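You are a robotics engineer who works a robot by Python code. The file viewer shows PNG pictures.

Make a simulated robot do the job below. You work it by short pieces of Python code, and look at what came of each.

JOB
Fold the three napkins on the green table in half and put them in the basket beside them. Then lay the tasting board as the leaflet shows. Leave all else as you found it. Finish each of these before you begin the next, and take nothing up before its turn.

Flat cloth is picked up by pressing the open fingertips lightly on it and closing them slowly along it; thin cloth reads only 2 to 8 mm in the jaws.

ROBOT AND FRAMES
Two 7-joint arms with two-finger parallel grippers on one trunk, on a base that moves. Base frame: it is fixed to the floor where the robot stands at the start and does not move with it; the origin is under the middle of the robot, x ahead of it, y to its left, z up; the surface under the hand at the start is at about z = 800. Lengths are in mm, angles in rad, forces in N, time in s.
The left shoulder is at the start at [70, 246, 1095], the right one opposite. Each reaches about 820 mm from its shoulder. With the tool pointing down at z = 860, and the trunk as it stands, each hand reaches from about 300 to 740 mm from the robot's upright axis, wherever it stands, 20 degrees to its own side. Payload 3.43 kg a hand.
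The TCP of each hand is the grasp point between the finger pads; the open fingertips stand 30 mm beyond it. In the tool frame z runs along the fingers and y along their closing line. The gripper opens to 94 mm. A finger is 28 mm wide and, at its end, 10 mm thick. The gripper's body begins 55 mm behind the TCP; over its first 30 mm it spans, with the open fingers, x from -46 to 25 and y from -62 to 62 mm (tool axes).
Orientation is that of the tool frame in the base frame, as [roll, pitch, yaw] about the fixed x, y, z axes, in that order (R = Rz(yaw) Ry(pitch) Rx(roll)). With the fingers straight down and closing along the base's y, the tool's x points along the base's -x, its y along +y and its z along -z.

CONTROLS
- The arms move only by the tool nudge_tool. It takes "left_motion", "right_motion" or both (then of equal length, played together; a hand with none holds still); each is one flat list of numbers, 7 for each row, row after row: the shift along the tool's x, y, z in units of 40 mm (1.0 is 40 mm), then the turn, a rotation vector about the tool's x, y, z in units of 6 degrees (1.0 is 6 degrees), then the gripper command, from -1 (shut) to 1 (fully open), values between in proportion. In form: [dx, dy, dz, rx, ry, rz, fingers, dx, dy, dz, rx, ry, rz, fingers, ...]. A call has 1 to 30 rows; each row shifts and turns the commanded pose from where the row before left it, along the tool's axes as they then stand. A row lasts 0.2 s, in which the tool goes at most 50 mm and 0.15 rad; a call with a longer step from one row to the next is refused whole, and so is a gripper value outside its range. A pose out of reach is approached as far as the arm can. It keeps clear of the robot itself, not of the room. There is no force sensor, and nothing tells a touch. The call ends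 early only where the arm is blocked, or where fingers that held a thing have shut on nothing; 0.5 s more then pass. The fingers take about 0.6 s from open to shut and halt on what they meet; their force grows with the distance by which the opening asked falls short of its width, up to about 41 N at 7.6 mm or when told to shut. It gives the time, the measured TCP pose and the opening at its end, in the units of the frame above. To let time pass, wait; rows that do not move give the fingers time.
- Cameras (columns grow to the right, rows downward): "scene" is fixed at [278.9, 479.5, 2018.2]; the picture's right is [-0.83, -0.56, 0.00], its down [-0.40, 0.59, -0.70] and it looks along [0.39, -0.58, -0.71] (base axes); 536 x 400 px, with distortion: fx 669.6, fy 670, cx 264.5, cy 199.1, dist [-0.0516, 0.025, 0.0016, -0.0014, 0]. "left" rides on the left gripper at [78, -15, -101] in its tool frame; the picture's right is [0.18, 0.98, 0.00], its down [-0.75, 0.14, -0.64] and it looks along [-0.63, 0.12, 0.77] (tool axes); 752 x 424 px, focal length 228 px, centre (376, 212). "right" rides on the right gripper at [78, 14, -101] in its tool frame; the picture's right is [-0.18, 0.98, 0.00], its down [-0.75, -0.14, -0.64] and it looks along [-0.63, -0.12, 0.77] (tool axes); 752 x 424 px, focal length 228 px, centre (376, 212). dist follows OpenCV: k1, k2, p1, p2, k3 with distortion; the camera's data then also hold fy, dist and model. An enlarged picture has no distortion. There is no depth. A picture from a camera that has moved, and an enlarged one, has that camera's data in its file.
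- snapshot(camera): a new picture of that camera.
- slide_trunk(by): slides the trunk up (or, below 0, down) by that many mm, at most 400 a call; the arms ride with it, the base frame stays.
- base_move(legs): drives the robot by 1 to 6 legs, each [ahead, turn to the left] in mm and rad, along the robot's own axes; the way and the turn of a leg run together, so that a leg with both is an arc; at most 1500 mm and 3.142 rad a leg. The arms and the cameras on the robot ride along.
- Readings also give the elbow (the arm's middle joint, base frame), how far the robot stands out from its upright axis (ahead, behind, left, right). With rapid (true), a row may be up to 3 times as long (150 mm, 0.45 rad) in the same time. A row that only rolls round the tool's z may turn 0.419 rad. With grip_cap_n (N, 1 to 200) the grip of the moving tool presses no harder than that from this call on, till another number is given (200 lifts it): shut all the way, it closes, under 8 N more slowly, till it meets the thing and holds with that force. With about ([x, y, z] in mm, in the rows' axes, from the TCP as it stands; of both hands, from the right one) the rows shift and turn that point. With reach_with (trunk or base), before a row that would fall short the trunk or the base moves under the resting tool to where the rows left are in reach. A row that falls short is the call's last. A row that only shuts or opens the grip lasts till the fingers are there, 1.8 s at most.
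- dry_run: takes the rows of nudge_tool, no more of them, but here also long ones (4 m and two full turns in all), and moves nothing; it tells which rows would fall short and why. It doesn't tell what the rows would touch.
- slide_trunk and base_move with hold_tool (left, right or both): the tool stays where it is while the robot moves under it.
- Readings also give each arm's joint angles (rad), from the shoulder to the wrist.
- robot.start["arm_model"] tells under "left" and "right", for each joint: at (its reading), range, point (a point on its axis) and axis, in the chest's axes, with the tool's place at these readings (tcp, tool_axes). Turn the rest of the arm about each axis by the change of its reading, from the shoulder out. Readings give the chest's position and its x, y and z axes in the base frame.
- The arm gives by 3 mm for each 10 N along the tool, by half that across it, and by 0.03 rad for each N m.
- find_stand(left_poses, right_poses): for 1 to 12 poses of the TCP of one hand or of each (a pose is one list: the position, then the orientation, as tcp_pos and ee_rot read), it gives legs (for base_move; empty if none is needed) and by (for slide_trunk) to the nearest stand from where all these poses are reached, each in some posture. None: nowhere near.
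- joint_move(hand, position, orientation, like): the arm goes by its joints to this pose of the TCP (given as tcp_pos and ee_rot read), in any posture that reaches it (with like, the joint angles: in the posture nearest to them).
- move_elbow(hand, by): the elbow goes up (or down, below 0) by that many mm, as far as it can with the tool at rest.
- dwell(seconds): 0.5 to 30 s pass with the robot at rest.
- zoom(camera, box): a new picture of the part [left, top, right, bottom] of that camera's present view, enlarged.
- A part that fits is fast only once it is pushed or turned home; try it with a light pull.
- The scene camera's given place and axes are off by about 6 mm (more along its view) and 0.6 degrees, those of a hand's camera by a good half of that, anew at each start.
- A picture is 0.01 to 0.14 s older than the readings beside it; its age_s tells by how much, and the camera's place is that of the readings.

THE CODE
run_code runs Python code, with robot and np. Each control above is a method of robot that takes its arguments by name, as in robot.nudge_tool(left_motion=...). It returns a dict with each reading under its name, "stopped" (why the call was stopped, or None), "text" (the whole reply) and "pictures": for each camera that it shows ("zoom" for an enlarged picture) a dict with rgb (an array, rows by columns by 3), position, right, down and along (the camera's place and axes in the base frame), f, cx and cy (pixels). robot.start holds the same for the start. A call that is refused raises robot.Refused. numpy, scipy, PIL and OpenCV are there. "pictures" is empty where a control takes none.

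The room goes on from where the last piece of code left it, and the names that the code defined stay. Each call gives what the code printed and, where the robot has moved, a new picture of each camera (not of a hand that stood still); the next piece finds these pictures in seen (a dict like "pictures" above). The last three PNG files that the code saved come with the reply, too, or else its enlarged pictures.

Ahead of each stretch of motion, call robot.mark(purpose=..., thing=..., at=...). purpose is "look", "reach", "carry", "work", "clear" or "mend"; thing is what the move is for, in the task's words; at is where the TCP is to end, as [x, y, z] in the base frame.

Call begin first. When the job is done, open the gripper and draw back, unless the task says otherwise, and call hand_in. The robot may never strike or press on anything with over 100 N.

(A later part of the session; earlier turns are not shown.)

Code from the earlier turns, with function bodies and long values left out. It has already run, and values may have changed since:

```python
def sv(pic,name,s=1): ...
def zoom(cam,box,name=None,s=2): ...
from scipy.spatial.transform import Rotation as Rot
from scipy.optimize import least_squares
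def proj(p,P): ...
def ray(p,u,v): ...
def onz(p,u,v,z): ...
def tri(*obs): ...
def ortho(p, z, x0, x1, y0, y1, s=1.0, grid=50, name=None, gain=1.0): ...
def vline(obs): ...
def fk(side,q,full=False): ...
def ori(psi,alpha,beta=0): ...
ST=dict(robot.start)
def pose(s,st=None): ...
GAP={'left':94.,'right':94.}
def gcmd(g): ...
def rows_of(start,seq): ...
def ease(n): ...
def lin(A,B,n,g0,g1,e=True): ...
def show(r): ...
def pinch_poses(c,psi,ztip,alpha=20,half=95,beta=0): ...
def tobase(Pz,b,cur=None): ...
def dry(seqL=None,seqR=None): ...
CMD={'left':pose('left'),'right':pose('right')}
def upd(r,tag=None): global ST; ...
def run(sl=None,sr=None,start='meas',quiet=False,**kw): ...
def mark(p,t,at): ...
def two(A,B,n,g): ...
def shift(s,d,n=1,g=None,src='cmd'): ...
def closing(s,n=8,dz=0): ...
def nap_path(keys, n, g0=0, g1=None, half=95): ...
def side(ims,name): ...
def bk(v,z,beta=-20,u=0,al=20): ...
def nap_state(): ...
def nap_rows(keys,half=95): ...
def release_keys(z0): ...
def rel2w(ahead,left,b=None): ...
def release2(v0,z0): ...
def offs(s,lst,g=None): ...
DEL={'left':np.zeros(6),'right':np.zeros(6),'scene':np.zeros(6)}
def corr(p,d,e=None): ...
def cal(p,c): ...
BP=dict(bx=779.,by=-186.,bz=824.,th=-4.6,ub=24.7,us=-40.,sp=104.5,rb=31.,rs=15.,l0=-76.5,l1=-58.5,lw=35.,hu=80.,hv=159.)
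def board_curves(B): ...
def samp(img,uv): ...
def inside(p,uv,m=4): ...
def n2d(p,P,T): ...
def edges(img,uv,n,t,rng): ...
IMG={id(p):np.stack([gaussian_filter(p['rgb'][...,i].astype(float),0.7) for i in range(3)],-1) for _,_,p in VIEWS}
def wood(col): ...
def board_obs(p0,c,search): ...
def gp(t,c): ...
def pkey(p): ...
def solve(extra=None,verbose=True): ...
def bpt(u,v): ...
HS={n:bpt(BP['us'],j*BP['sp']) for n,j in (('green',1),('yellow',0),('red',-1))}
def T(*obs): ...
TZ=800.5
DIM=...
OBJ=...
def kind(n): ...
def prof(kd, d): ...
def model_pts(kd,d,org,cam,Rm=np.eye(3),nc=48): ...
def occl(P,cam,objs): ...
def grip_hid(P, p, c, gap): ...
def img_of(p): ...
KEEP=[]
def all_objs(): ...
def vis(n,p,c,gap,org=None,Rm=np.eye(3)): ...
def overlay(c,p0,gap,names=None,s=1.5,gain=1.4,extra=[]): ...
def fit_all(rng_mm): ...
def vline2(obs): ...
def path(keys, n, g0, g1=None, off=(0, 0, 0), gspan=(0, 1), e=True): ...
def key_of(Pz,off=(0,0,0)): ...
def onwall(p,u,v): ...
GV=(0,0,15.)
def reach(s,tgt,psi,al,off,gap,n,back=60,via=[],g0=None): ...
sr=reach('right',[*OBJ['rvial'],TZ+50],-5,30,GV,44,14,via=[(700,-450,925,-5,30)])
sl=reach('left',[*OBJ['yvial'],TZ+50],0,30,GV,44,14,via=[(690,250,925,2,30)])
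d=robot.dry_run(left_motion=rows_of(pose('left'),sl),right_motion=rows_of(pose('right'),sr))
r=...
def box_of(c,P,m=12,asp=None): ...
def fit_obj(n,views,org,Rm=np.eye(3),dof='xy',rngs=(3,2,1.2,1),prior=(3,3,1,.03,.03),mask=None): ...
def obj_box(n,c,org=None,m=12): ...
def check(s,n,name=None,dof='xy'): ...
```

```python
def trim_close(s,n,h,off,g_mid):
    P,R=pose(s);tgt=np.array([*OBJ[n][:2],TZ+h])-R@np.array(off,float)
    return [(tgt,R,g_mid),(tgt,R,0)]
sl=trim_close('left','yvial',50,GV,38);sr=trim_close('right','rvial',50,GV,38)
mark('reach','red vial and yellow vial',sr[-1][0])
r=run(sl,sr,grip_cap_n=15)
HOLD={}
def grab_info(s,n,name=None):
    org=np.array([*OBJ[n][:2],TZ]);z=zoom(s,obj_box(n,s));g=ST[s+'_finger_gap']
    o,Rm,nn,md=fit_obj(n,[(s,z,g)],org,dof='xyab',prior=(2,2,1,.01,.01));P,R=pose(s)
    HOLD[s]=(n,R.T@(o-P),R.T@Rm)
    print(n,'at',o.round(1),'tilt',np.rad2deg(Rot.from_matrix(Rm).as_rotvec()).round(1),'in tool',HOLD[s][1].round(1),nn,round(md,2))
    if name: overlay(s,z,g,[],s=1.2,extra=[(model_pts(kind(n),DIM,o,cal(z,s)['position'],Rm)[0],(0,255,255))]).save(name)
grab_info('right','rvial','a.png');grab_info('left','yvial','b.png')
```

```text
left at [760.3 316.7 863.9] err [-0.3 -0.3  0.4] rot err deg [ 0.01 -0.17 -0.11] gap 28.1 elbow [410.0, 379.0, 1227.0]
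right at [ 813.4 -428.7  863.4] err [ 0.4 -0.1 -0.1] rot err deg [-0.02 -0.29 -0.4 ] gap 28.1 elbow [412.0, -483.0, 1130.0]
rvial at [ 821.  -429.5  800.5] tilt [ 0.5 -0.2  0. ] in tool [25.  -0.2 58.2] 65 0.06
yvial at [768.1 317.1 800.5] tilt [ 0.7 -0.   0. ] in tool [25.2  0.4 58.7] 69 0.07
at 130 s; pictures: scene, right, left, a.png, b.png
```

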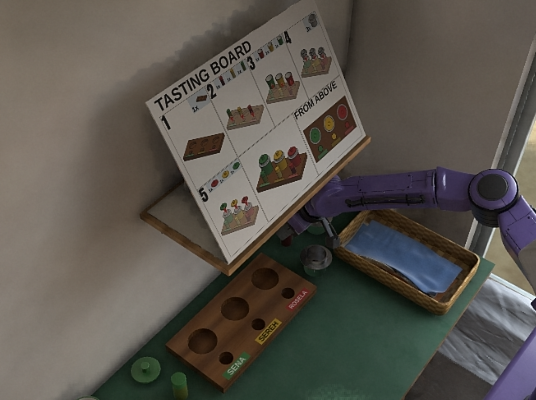

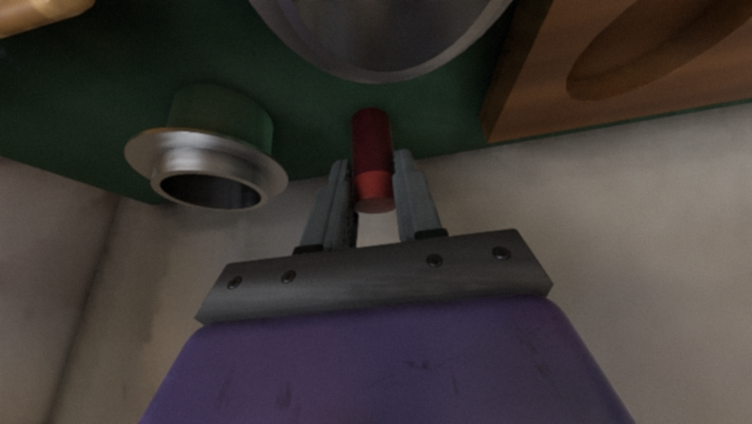

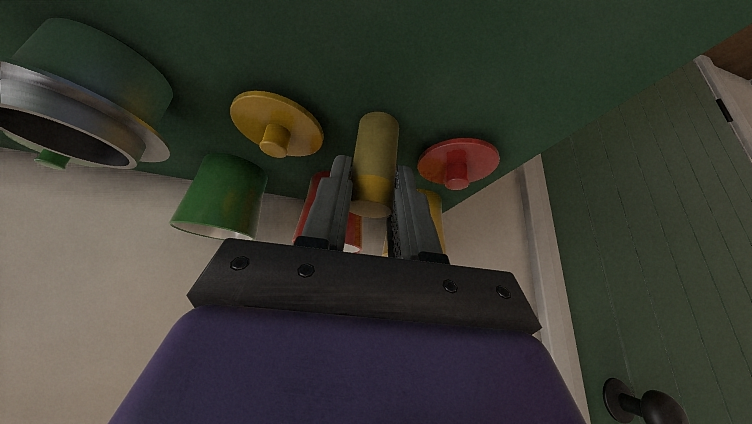

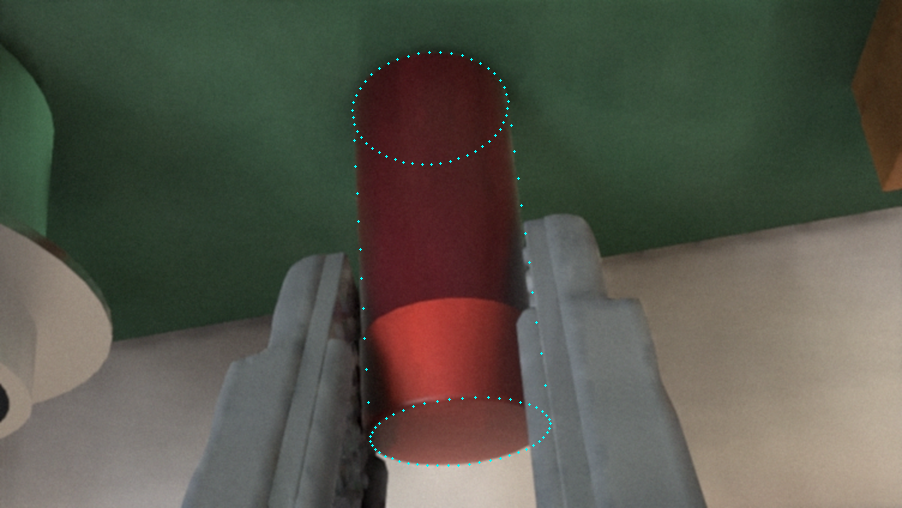

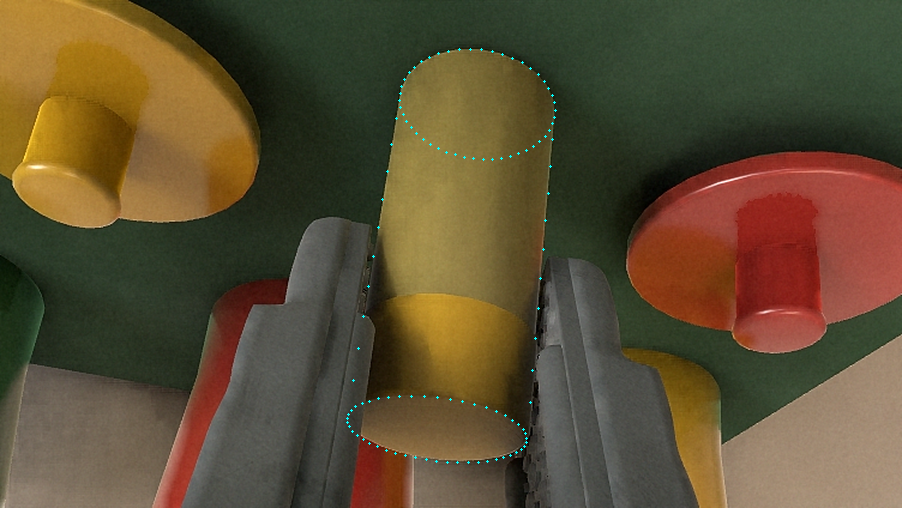

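```python
def carry(s,via,n,e=True):
    off=HOLD[s][1];return path([key_of(pose(s),off)]+via,n,0,0,off,e=e)
def clearance(s,seq):
    # rough distance of wrist ball, back box and camera to the shelf
    m=1e9
    for P,R,g in seq:
        for o,rad in (([0,0,-190],58),([-45,0,-115],30),([78,0,-101],25)):
            Q=P+R@np.array(o,float);xf=705+0.078*(Q[1]+57)
            dv=np.array([max(0,xf-Q[0]),max(0,Q[1]+57,-495-Q[1]),max(0,1140-Q[2])]);m=min(m,np.linalg.norm(dv)-rad)
    return round(float(m))
def go(sl=None,sr=None,purpose=None,thing=None,start='meas',minclear=8,**kw):
    a={}
    for s,q in (('left',sl),('right',sr)):
        if q:
            a[s+'_motion']=rows_of(pose(s) if start=='meas' else CMD[s],q);cl=clearance(s,q);print(s,'shelf clearance',cl)
            if cl<minclear: print('NOT RUN');return
    d=robot.dry_run(**a)
    if not d['text'].startswith('every'): print('NOT RUN',d['text']);return
    if purpose: mark(purpose,thing,(sr or sl)[-1][0])
    return run(sl,sr,start=start,**kw)
h=HS['red']
sr=carry('right',[(820,-426,825,-5,30),(810,-360,839,-5,30),(765,-312,839,-5,30),(h[0],h[1],829,-5,30)],14)
sl=carry('left',[(765,314,845,0,30),(725,230,868,-3,30),(705,100,866,-7,30),(712,-10,845,-10,30)],14)
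r=go(sl,sr,'carry','red vial and yellow vial')
```

```text
left shelf clearance 78
right shelf clearance 16
left at [703.7  -8.6 908.8] err [-0.8  0.5  0.4] rot err deg [-0.16  0.12 -0.22] gap 28.1 elbow [429.0, 152.0, 1321.0]
right at [ 720.5 -289.   891.8] err [-0.2  0.3 -0.1] rot err deg [-0.16  0.22  0.28] gap 28.1 elbow [404.0, -473.0, 1184.0]
at 134 s; pictures: scene, right, left
```

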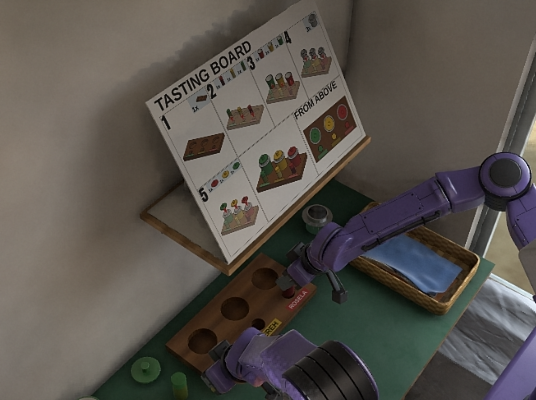

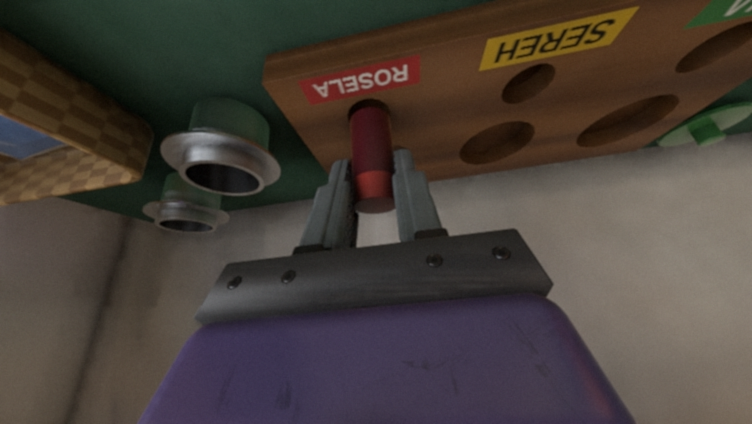

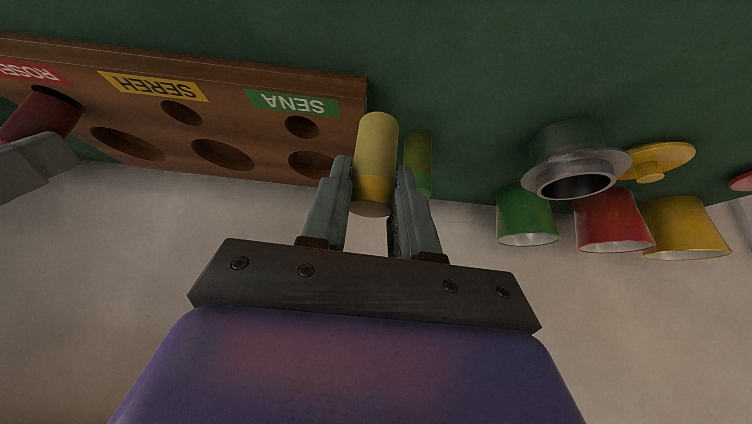

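```python
def board_align(p0,c,gap=0,objs=None,other=None):
    # returns a picture whose told pose is nudged so that the board model fits it
    img=img_of(p0);P,N=board_curves(BP);Tn=np.cross(N,[0,0,1.]);e6=np.zeros(6)
    for rg in (2.5,1.2):
        p=corr(p0,DEL[c],e6);uv,n,t=n2d(p,P,Tn);sc=np.abs(((proj(p,P+N)-uv)*n).sum(1))
        ok=inside(p,uv,6)&(((P-p['position'])@p['along'])>30)&wood(samp(img,proj(p,P+N*2.5)))&(sc>.25)
        ok&=~occl(P+[0,0,.5],p['position'],objs if objs is not None else all_objs())
        if c!='scene': ok&=~grip_hid(P,p,c,gap)
        if ok.sum()<12: return p0,0,e6
        e,m,o2=edges(img,uv,n,t,max(2.5,rg*np.median(sc[ok])));ok&=o2&(m>3)
        sg=0.35*max(1,p0['f']/(450 if c!='scene' else 1300))
        def f(x):
            r=((proj(corr(p0,DEL[c],x),P[ok])-e[ok])*n[ok]).sum(1)/sg
            return np.r_[np.sign(r)*np.sqrt(np.log1p(r*r))*min(1,(40/len(r))**.5),x/np.array([.7,.7,.7,2.5,2.5,2.5] if c!='scene' else [.5,.5,.5,.7,.7,.7])]
        e6=least_squares(f,e6).x
    q=corr(p0,e6);IMG[id(q)]=img;KEEP.append(q)
    return q,int(ok.sum()),e6
def held_pose(s):
    P,R=pose(s);n,o,Rm=HOLD[s];return P+R@o,R@Rm
def measure(s,tgt,cams,names=('a.png','b.png','c.png'),rad=45,dof='xyzab',mask=None):
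    n=HOLD[s][0];org,Rm=held_pose(s);objs=all_objs();objs[list(OBJ).index(n)]=(kind(n),org,Rm);views=[]
    t=np.arange(12)*np.pi/6;ring=np.array(tgt)+np.stack([rad*np.cos(t),rad*np.sin(t),0*t],-1)
    for c in cams:
        pts=np.vstack([ring,model_pts(kind(n),DIM,org,np.array([0,0,900.]),Rm)[0]])
        z=zoom(c,box_of(c,pts,6));g=ST.get(c+'_finger_gap',0);q,nn,e6=board_align(z,c,g,objs);print(c,'board pts',nn,e6.round(1));views.append((c,q,g))
    for v in views:
        o,R2,nn,md=fit_obj(n,[v],org,Rm,dof='xy',mask=mask);print('  ',v[0],'alone: off target',(o-tgt).round(1),nn,round(md,2))
    o,R2,nn,md=fit_obj(n,views,org,Rm,dof=dof,prior=(3,3,1,.02,.02),mask=mask)
    print('told',(org-tgt).round(1),'fit',(o-tgt).round(1),'tilt',np.rad2deg(Rot.from_matrix(R2).as_rotvec())[:2].round(1),'axis',R2[:,2].round(3),nn,round(md,2))
    for (c,q,g),f_ in zip(views,names):
        overlay(c,q,g,[],s=1.2 if c!='scene' else 1.5,gain=1.8,extra=[(model_pts(kind(n),DIM,o,cal(q,c)['position'],R2)[0],(0,255,255)),(board_curves(BP)[0],(255,255,0))]).save(f_)
    return o,R2
o,R2=measure('right',HS['red'],['right','left','scene'])
```

```text
right board pts 93 [ 0.2  0.2  1.1 -1.1  1.7  0.2]
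left board pts 167 [-0.  -0.4 -0.4 -0.2 -0.7  0.4]
scene board pts 102 [-0.   0.  -0.   0.  -0.1 -0. ]
   right alone: off target [0.3 0.3 5.4] 62 0.12
   left alone: off target [0.1 1.5 5.4] 41 0.25
   scene alone: off target [0.7 0.3 5.4] 52 0.09
told [-0.5  0.2  5.4] fit [0.8 0.1 5. ] tilt [0.2 0. ] axis [ 0.001 -0.004  1.   ] 164 0.14
at 134 s; pictures: a.png, b.png, c.png
```

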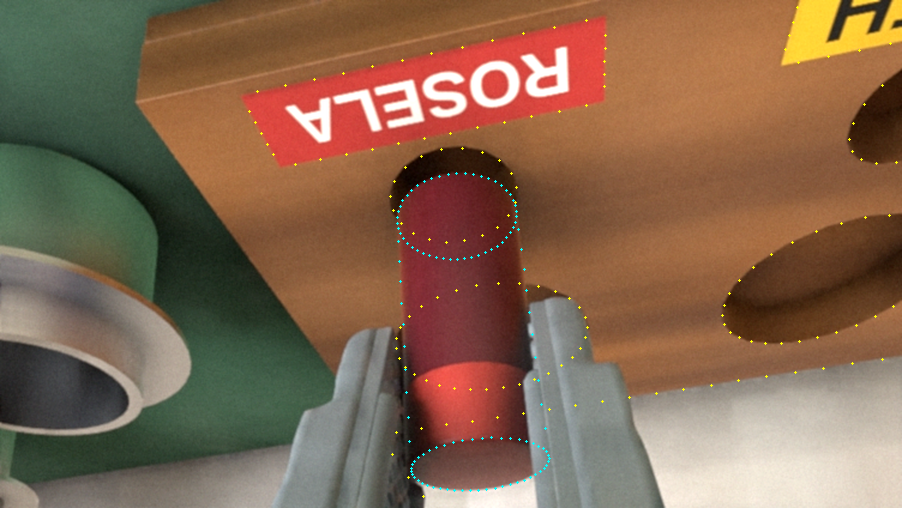

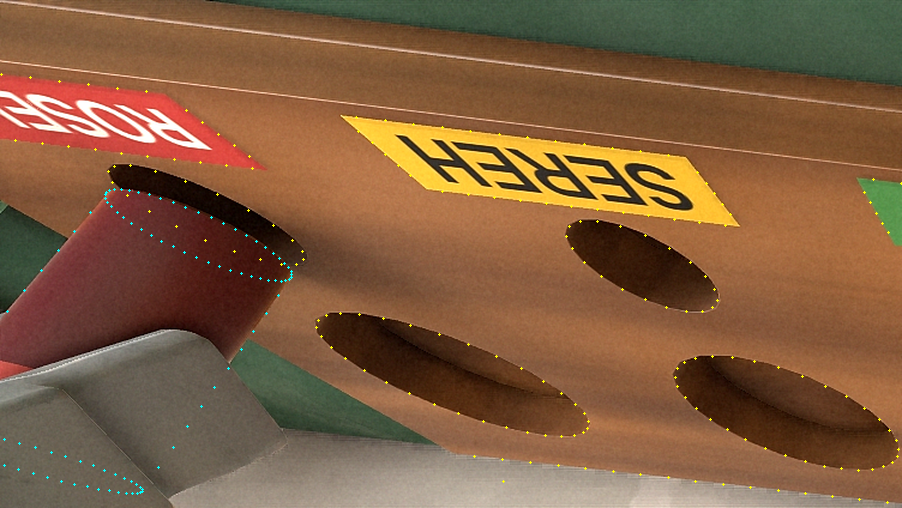

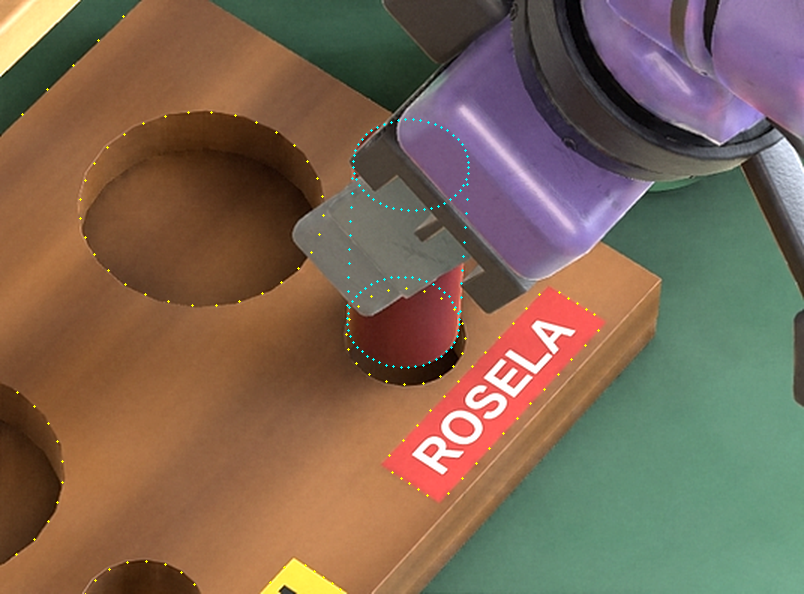

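```python
def rel(s,lst,g=None,src='cmd'):
    P,R=CMD[s] if src=='cmd' else pose(s)
    return [(P+np.array(d,float),R,GAP[s] if g is None else g) for d in lst]
def zerr(s): return pose(s)[0][2]-CMD[s][0][2]
def one(s,q,**kw): return run(q,None,**kw) if s=='left' else run(None,q,**kw)
def insert(s,o,tgt,depth,enter=4.0,extra=0.7):
    dx,dy,h=(tgt-o)[0],(tgt-o)[1],(o-tgt)[2];e0=zerr(s)
    one(s,rel(s,[(dx,dy,-h*.35),(dx,dy,-h*.8),(dx,dy,-h-enter*.4),(dx,dy,-h-enter)]),start='cmd')
    if zerr(s)-e0>1.6: print('BLOCKED at entry',zerr(s)-e0);return False
    rest=depth-enter+extra
    one(s,rel(s,[(0,0,-rest*u) for u in (.35,.68,.9,1)]),start='cmd');print('held up by',round(zerr(s)-e0,1));return True
mark('carry','red vial',pose('right')[0]-[0,0,22])
insert('right',o,HS['red'],17)
```

```text
right at [ 719.6 -289.5  883.2] err [-0.3 -0.1  0.2] rot err deg [-0.06  0.21  0.34] gap 28.1 elbow [406.0, -473.0, 1181.0]
right at [ 719.9 -289.9  871.3] err [ 0.  -0.5  2. ] rot err deg [-0.17  0.11  0.28] gap 28.1 elbow [409.0, -471.0, 1176.0]
held up by 2.2
at 137 s; pictures: scene, right
```

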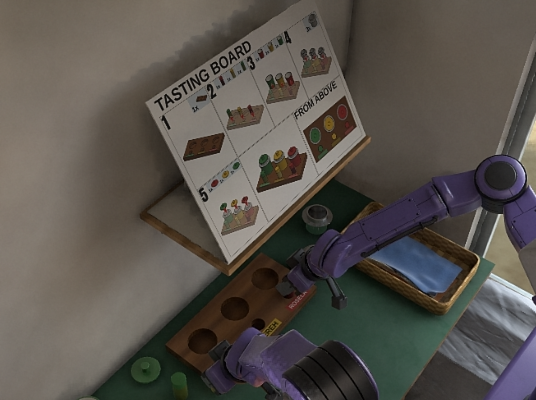

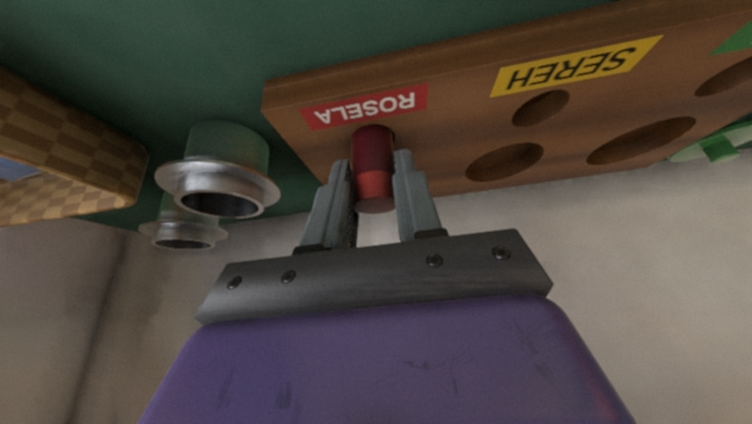

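```python
OBJ['rvial']=[*HS['red'][:2],808.0]
def leave(s,gap,via,n,back=55,up=None):
    P,R=pose(s);k0=key_of((P,R));first=[(P,R,gap)]
    b=P-R[:,2]*back if up is None else P+np.array(up,float)
    return first+path([k0,(*b,*k0[3:5])]+via,n,gap)
def hold_rows(s,n): 
    P,R=pose(s);return [(P,R,GAP[s])]*n
sr=leave('right',44,[(600,-440,930,0,45)],10)
h=HS['yellow']
sl=hold_rows('left',1)+carry('left',[(722,-100,843,-10,30),(733,-170,838,-10,30),(h[0],h[1],829,-10,30)],10)
mark('clear','red vial',sr[-1][0])
r=go(sl,sr)
o,R2=measure('left',HS['yellow'],['left','right','scene'])
```

```text
left shelf clearance 42
right shelf clearance 46
left at [ 728.9 -184.3  892. ] err [ 0.2  0.1 -0.4] rot err deg [-0.26  0.14 -0.28] gap 28.1 elbow [468.0, 69.0, 1251.0]
right at [ 599.3 -439.3  928.5] err [-0.7  0.7 -1.5] rot err deg [ 0.23  0.02 -0.09] gap 44.1 elbow [191.0, -602.0, 1109.0]
left board pts 160 [-0.4 -0.3 -0.6 -0.3 -0.8  0.8]
right board pts 137 [-0.2 -0.3  0.5 -0.5 -0.3 -0.2]
scene board pts 94 [-0.  -0.   0.   0.  -0.1  0. ]
   left alone: off target [-0.5 -0.6  5.1] 66 0.1
   right alone: off target [-1.7 -2.   5.1] 49 0.13
   scene alone: off target [-0.1 -0.4  5.1] 46 0.05
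told [ 0.1 -0.2  5.1] fit [ 0.1 -0.5  4.7] tilt [ 1.1 -0.6] axis [-0.012 -0.018  1.   ] 160 0.09
at 141 s; pictures: scene, right, left, a.png, b.png, c.png
```

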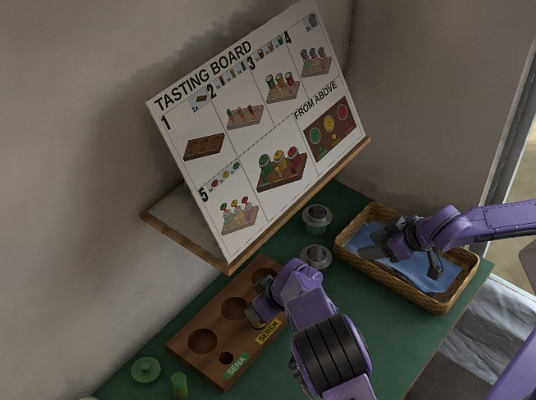

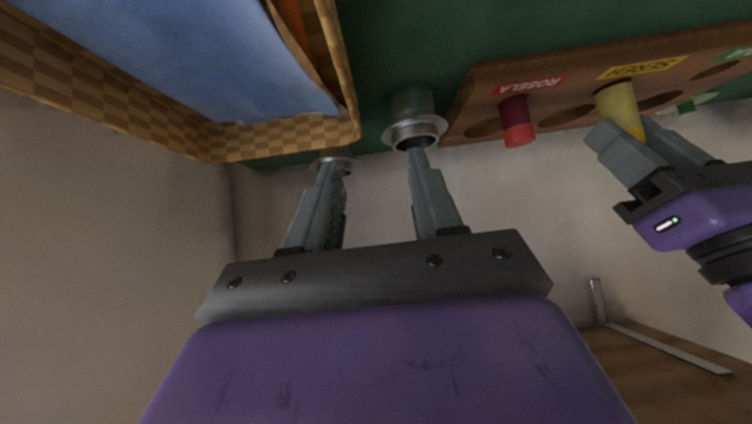

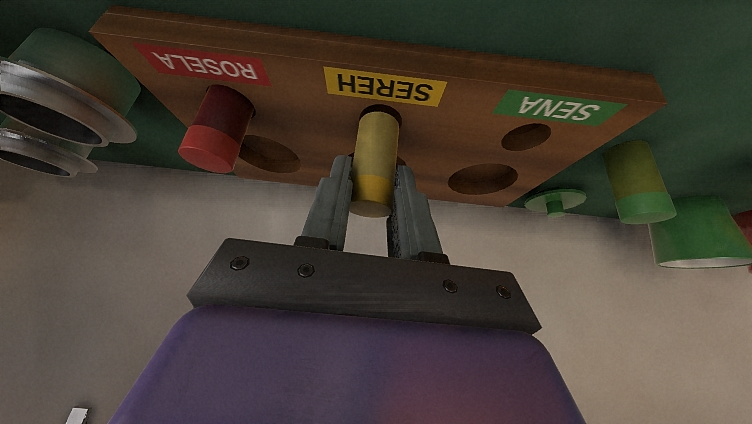

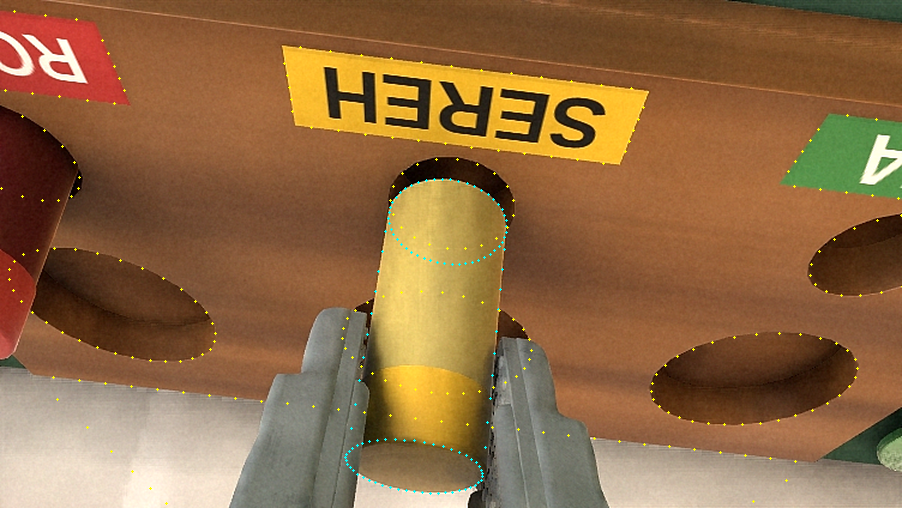

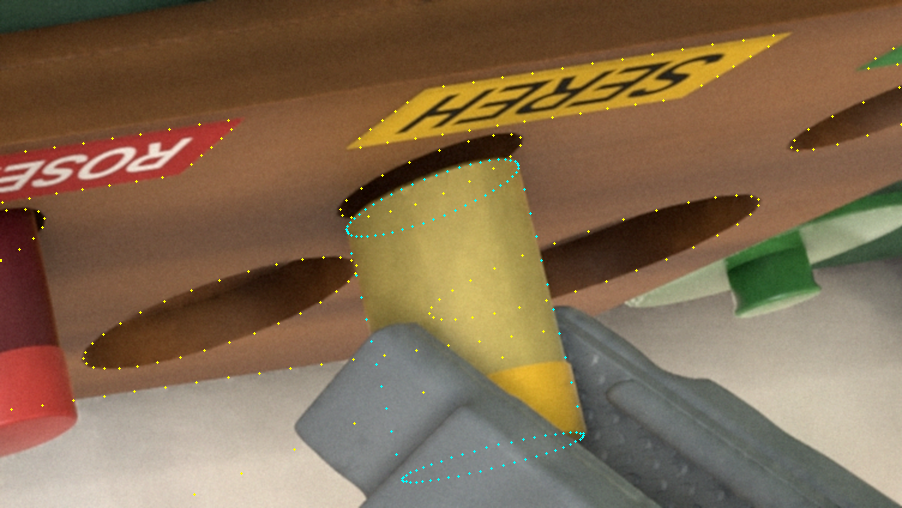

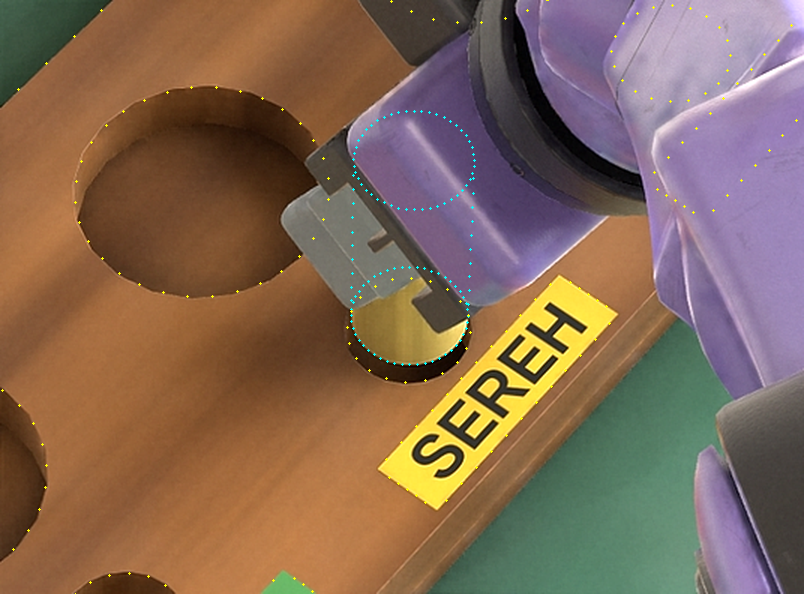

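```python
mark('carry','yellow vial',pose('left')[0]-[0,0,21])
ok=insert('left',o,HS['yellow'],15.6)
print(held_pose('left')[0].round(1))
def leave_reach(s,gap0,tgt,psi,al,off,gap,n,via=[],back=55,back2=55,up=None,pre=None):
    P,R=pose(s);k0=key_of((P,R),off);b=np.array(k0[:3])+(-R[:,2]*back if up is None else np.array(up,float))
    R2=ori(psi,al);tgt=np.array(tgt,float);pr=tgt+(-R2[:,2]*back2 if pre is None else np.array(pre,float))
    return [(P,R,gap0)]+path([k0,(*b,*k0[3:5])]+via+[(*pr,psi,al),(*tgt,psi,al)],n,gap0,gap,off,gspan=(.25,.6))
if ok and zerr('left')<2.5:
    OBJ['yvial']=[*HS['yellow'][:2],808.0]
    sl=leave_reach('left',44,[*OBJ['gvial'],TZ+50],-10,30,GV,44,14,via=[(722,-80,905,-10,30)])
    mark('clear','yellow vial',sl[4][0]);r=go(sl,None,'reach','green vial')
    o=check('left','gvial','a.png');P,R=pose('left');print(' grasp point in tool',(R.T@(o+[0,0,50]-P)).round(1))
```

```text
left at [ 727.8 -184.8  883.9] err [-0.8 -0.9  0.2] rot err deg [-0.26  0.14 -0.28] gap 28.1 elbow [475.0, 74.0, 1243.0]
left at [ 727.8 -184.5  871.9] err [-0.8 -0.6  0.5] rot err deg [-0.26  0.14 -0.28] gap 28.1 elbow [476.0, 69.0, 1238.0]
held up by 0.9
[ 735.2 -185.8  808.5]
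left shelf clearance 43
left at [769.7  28.9 863.9] err [-1.5  1.1  0.4] rot err deg [0.48 0.24 0.24] gap 44.1 elbow [485.0, 202.0, 1260.0]
gvial at [778.4  26.6 800.5] moved [-0.2  0.1  0. ] n 94 med 0.16
 grasp point in tool [-1.1 -0.9 16.1]
at 147 s; pictures: scene, left, a.png
```

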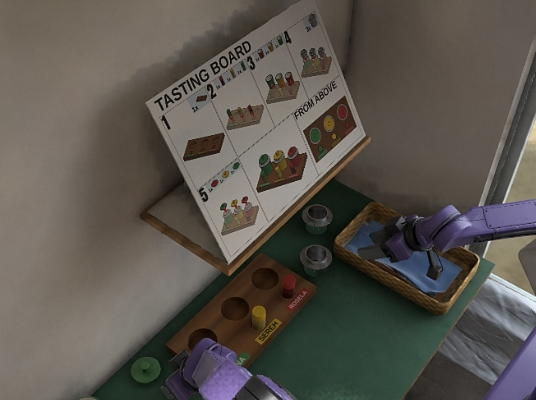

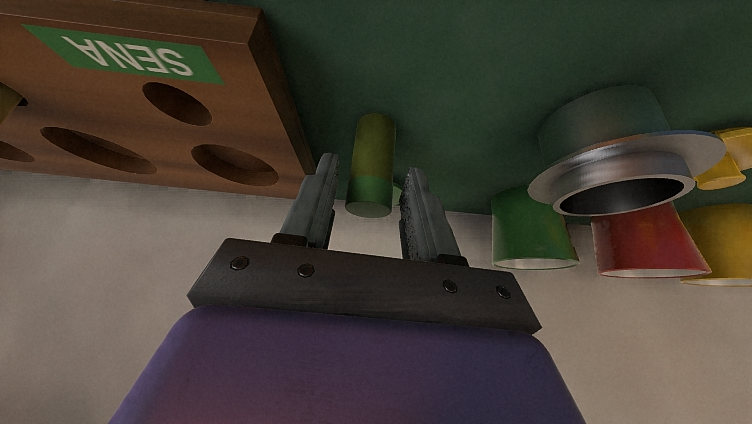

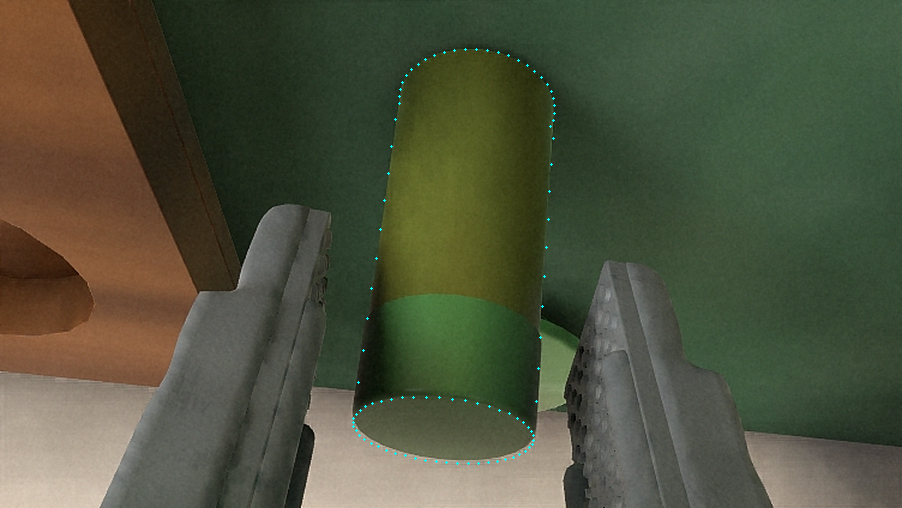

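```python
r=one('left',trim_close('left','gvial',50,GV,38),grip_cap_n=15)
grab_info('left','gvial')
h=HS['green']
if abs(ST['left_finger_gap']-28)<2:
    sl=carry('left',[(777,24,826,-10,30),(765,-20,838,-10,30),(748,-70,837,-10,30),(h[0],h[1],829,-10,30)],10)
    r=go(sl,None,'carry','green vial')
    o,R2=measure('left',HS['green'],['left','right','scene'],names=('a.png','b.png'))
```

```text
left at [771.1  27.5 864.1] err [ 0.1 -0.3  0.6] rot err deg [-0.04 -0.23  0.  ] gap 28.1 elbow [486.0, 200.0, 1260.0]
gvial at [778.4  26.9 800.5] tilt [ 0.8 -0.2  0. ] in tool [25.4  0.1 58.8] 69 0.09
left shelf clearance 36
left at [737.6 -80.1 892. ] err [ 0.6 -0.7 -0.6] rot err deg [ 0.06 -0.09  0.21] gap 28.1 elbow [470.0, 134.0, 1278.0]
left board pts 100 [-0.2 -0.2 -0.5 -0.3 -0.5  0.9]
right board pts 131 [-0.3 -0.3  0.3 -0.6 -0.5 -0.2]
scene board pts 70 [-0.  -0.   0.1  0.  -0.1 -0. ]
   left alone: off target [ 0.3 -1.   4.9] 68 0.12
   right alone: off target [-0.7 -2.5  4.9] 49 0.17
   scene alone: off target [ 0.7 -0.8  4.9] 42 0.04
told [ 0.7 -0.6  4.9] fit [ 0.7 -0.9  4.4] tilt [0.6 0.2] axis [ 0.003 -0.01   1.   ] 157 0.09
at 152 s; pictures: scene, left, a.png, b.png
```

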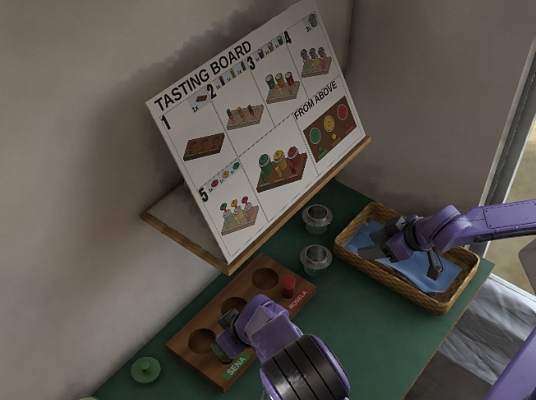

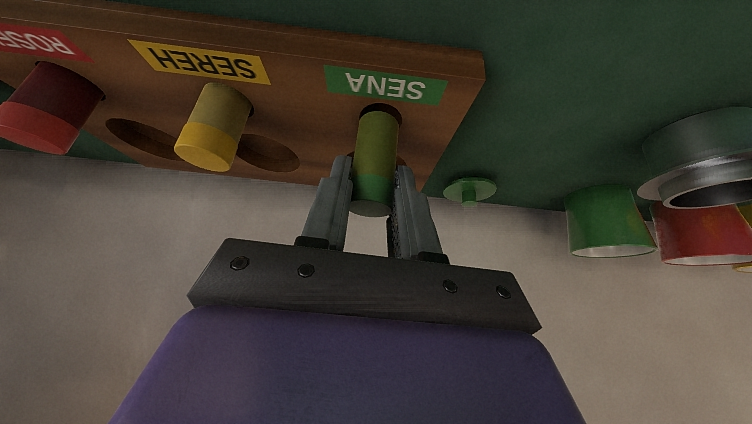

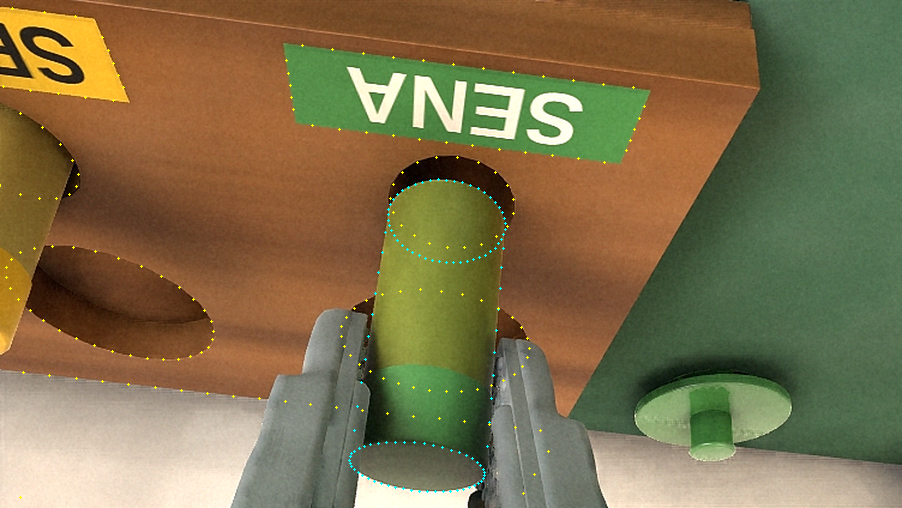

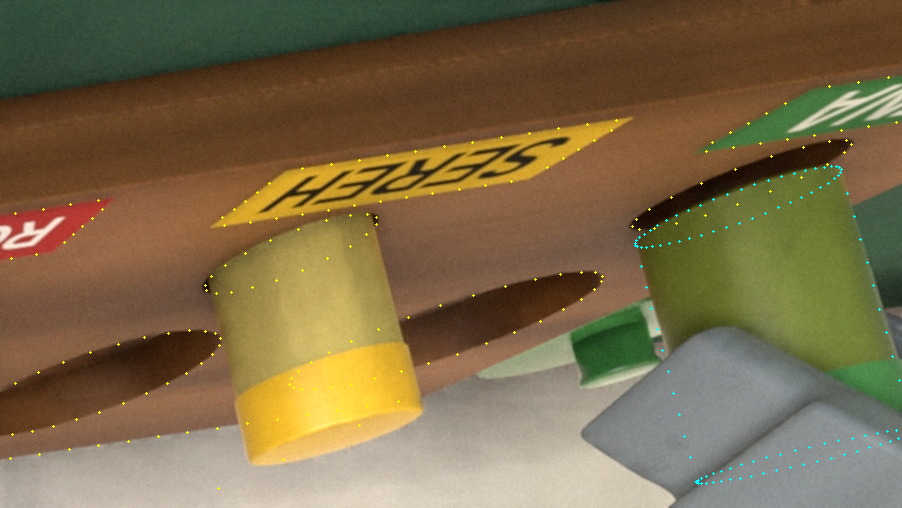

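```python
mark('carry','green vial',pose('left')[0]-[0,0,21])
ok=insert('left',o,HS['green'],15.6)
print(held_pose('left')[0].round(1))
GC=(0,0,10.)
if ok and zerr('left')<2.5:
    OBJ['gvial']=[*HS['green'][:2],808.0]
    sl=leave_reach('left',44,[*OBJ['rcup'],TZ+62],-5,40,GC,76,16,via=[(735,60,915,-8,35),(785,240,922,-5,40)],back2=62)
    sl=sl[:-4]
    mark('clear','green vial',sl[4][0])
    # stop just above the rims to check the narrow gap to the yellow cup
    R=ori(-5,40);pre=np.array([*OBJ['rcup'],TZ+62])-R[:,2]*48
    sl=leave_reach('left',44,pre,-5,40,GC,76,14,via=[(735,60,915,-8,35),(780,235,927,-5,40)],back2=22)
    r=go(sl,None,'reach','red cup')
    for n,f_ in (('rcup','a.png'),('ycup','b.png'),('gcup','c.png')): check('left',n,f_)
```

```text
left at [737.1 -78.9 884. ] err [ 0.9 -0.4 -0.2] rot err deg [ 0.06 -0.09  0.21] gap 28.1 elbow [473.0, 135.0, 1273.0]
left at [736.4 -79.5 872. ] err [ 0.2 -1.   0.1] rot err deg [ 0.04 -0.21  0.21] gap 28.1 elbow [475.0, 126.0, 1268.0]
held up by 0.7
[744.  -80.6 808.4]
left shelf clearance 48
left at [834.5 291.1 904.7] err [ 1.7  0.4 -2.2] rot err deg [-0.01  0.12 -0.32] gap 75.1 elbow [478.0, 242.0, 1260.0]
rcup at [871.1 288.9 800.5] moved [1.2 1.4 0. ] n 116 med 0.28
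ycup at [879.4 380.7 800.5] moved [1.2 1.4 0. ] n 85 med 0.24
gcup at [870.9 181.1 800.5] moved [1.8 1.1 0. ] n 81 med 0.35
at 159 s; pictures: scene, left, a.png, b.png, c.png
```

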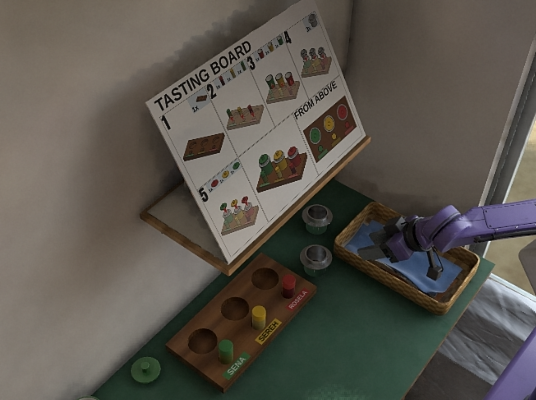

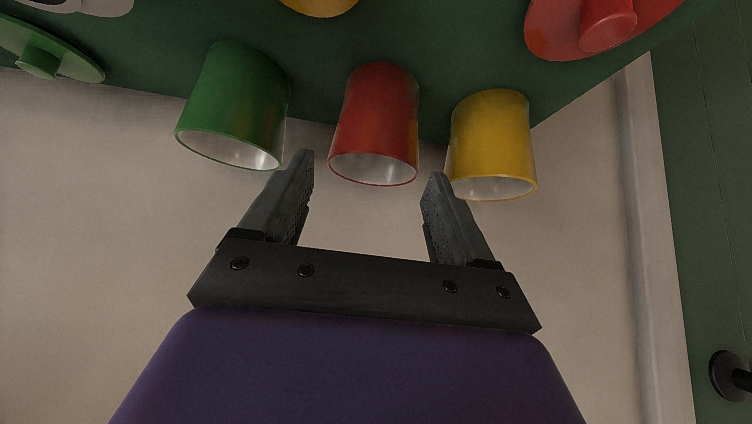

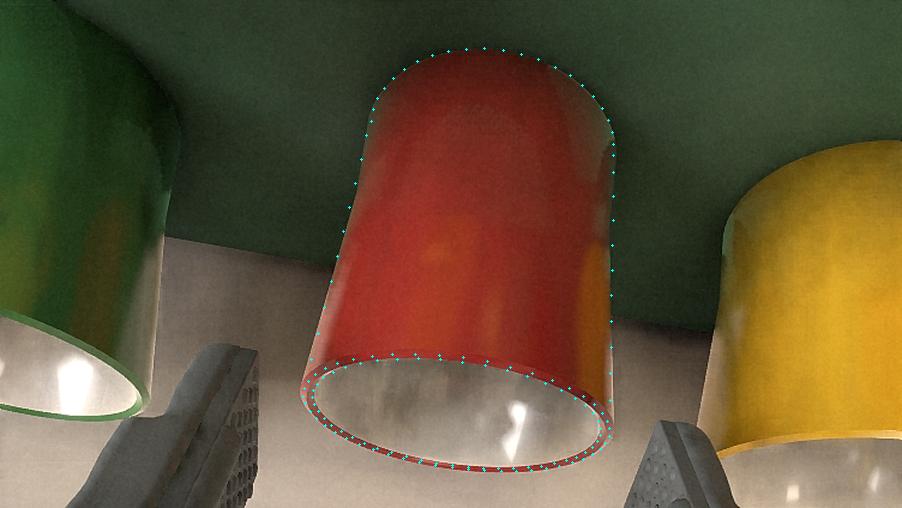

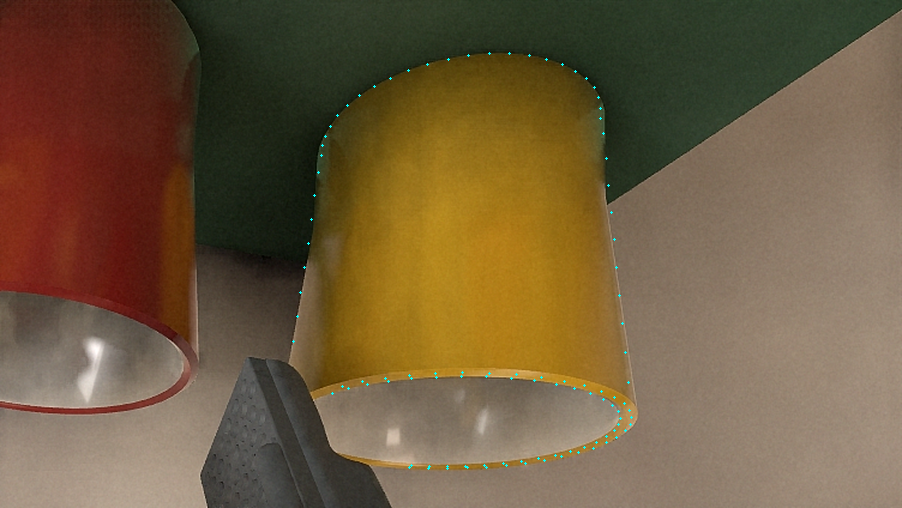

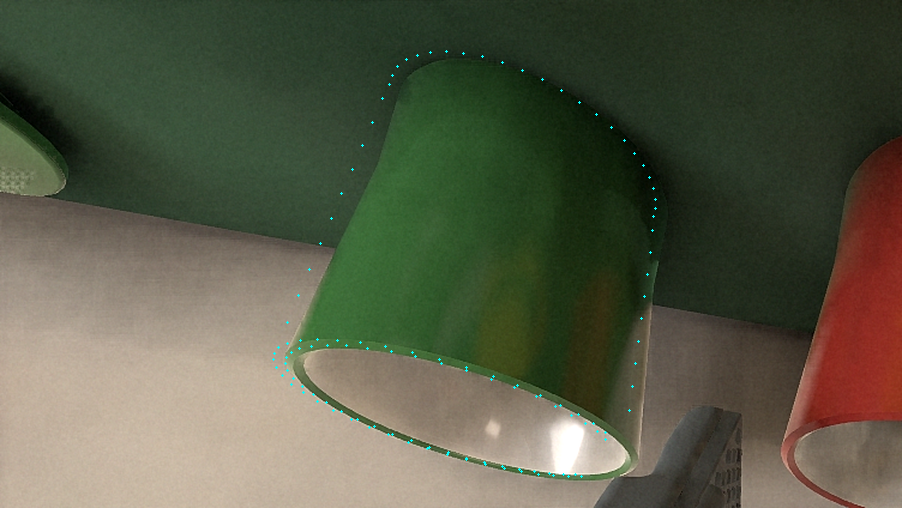

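```python
OBJ['gcup']=[871.5,184.0];check('left','gcup','c.png')
R=ori(-5,40);tgt=np.array([*OBJ['rcup'],TZ+62])
sl=path([key_of(pose('left'),GC),(*(tgt-R[:,2]*36),-5,40),(*tgt,-5,40)],5,76,76,GC)
r=go(sl,None,'reach','red cup')
o=check('left','rcup');P,R=pose('left');print(' grasp point in tool',(R.T@(o+[0,0,62]-P)).round(1))
r=one('left',trim_close('left','rcup',62,GC,73),grip_cap_n=20)
grab_info('left','rcup','a.png')
```

```text
gcup at [872.  183.5 800.5] moved [ 0.5 -0.5  0. ] n 96 med 0.27
left shelf clearance 314
left at [864.9 289.3 870.6] err [ 0.2 -0.2  0.4] rot err deg [0.17 0.11 0.23] gap 75.1 elbow [504.0, 232.0, 1220.0]
rcup at [870.8 289.  800.5] moved [-0.4  0.1  0. ] n 131 med 0.33
 grasp point in tool [ 0.7  0.2 10. ]
left at [864.  289.5 870.3] err [-0.4 -0.1  0.1] rot err deg [-0.26 -0.38  0.1 ] gap 68.1 elbow [503.0, 235.1, 1220.0]
rcup at [870.8 288.4 800.5] tilt [-0.5  0.1  0. ] in tool [39.9 -0.5 57.7] 118 0.29
at 162 s; pictures: scene, left, c.png, a.png
```

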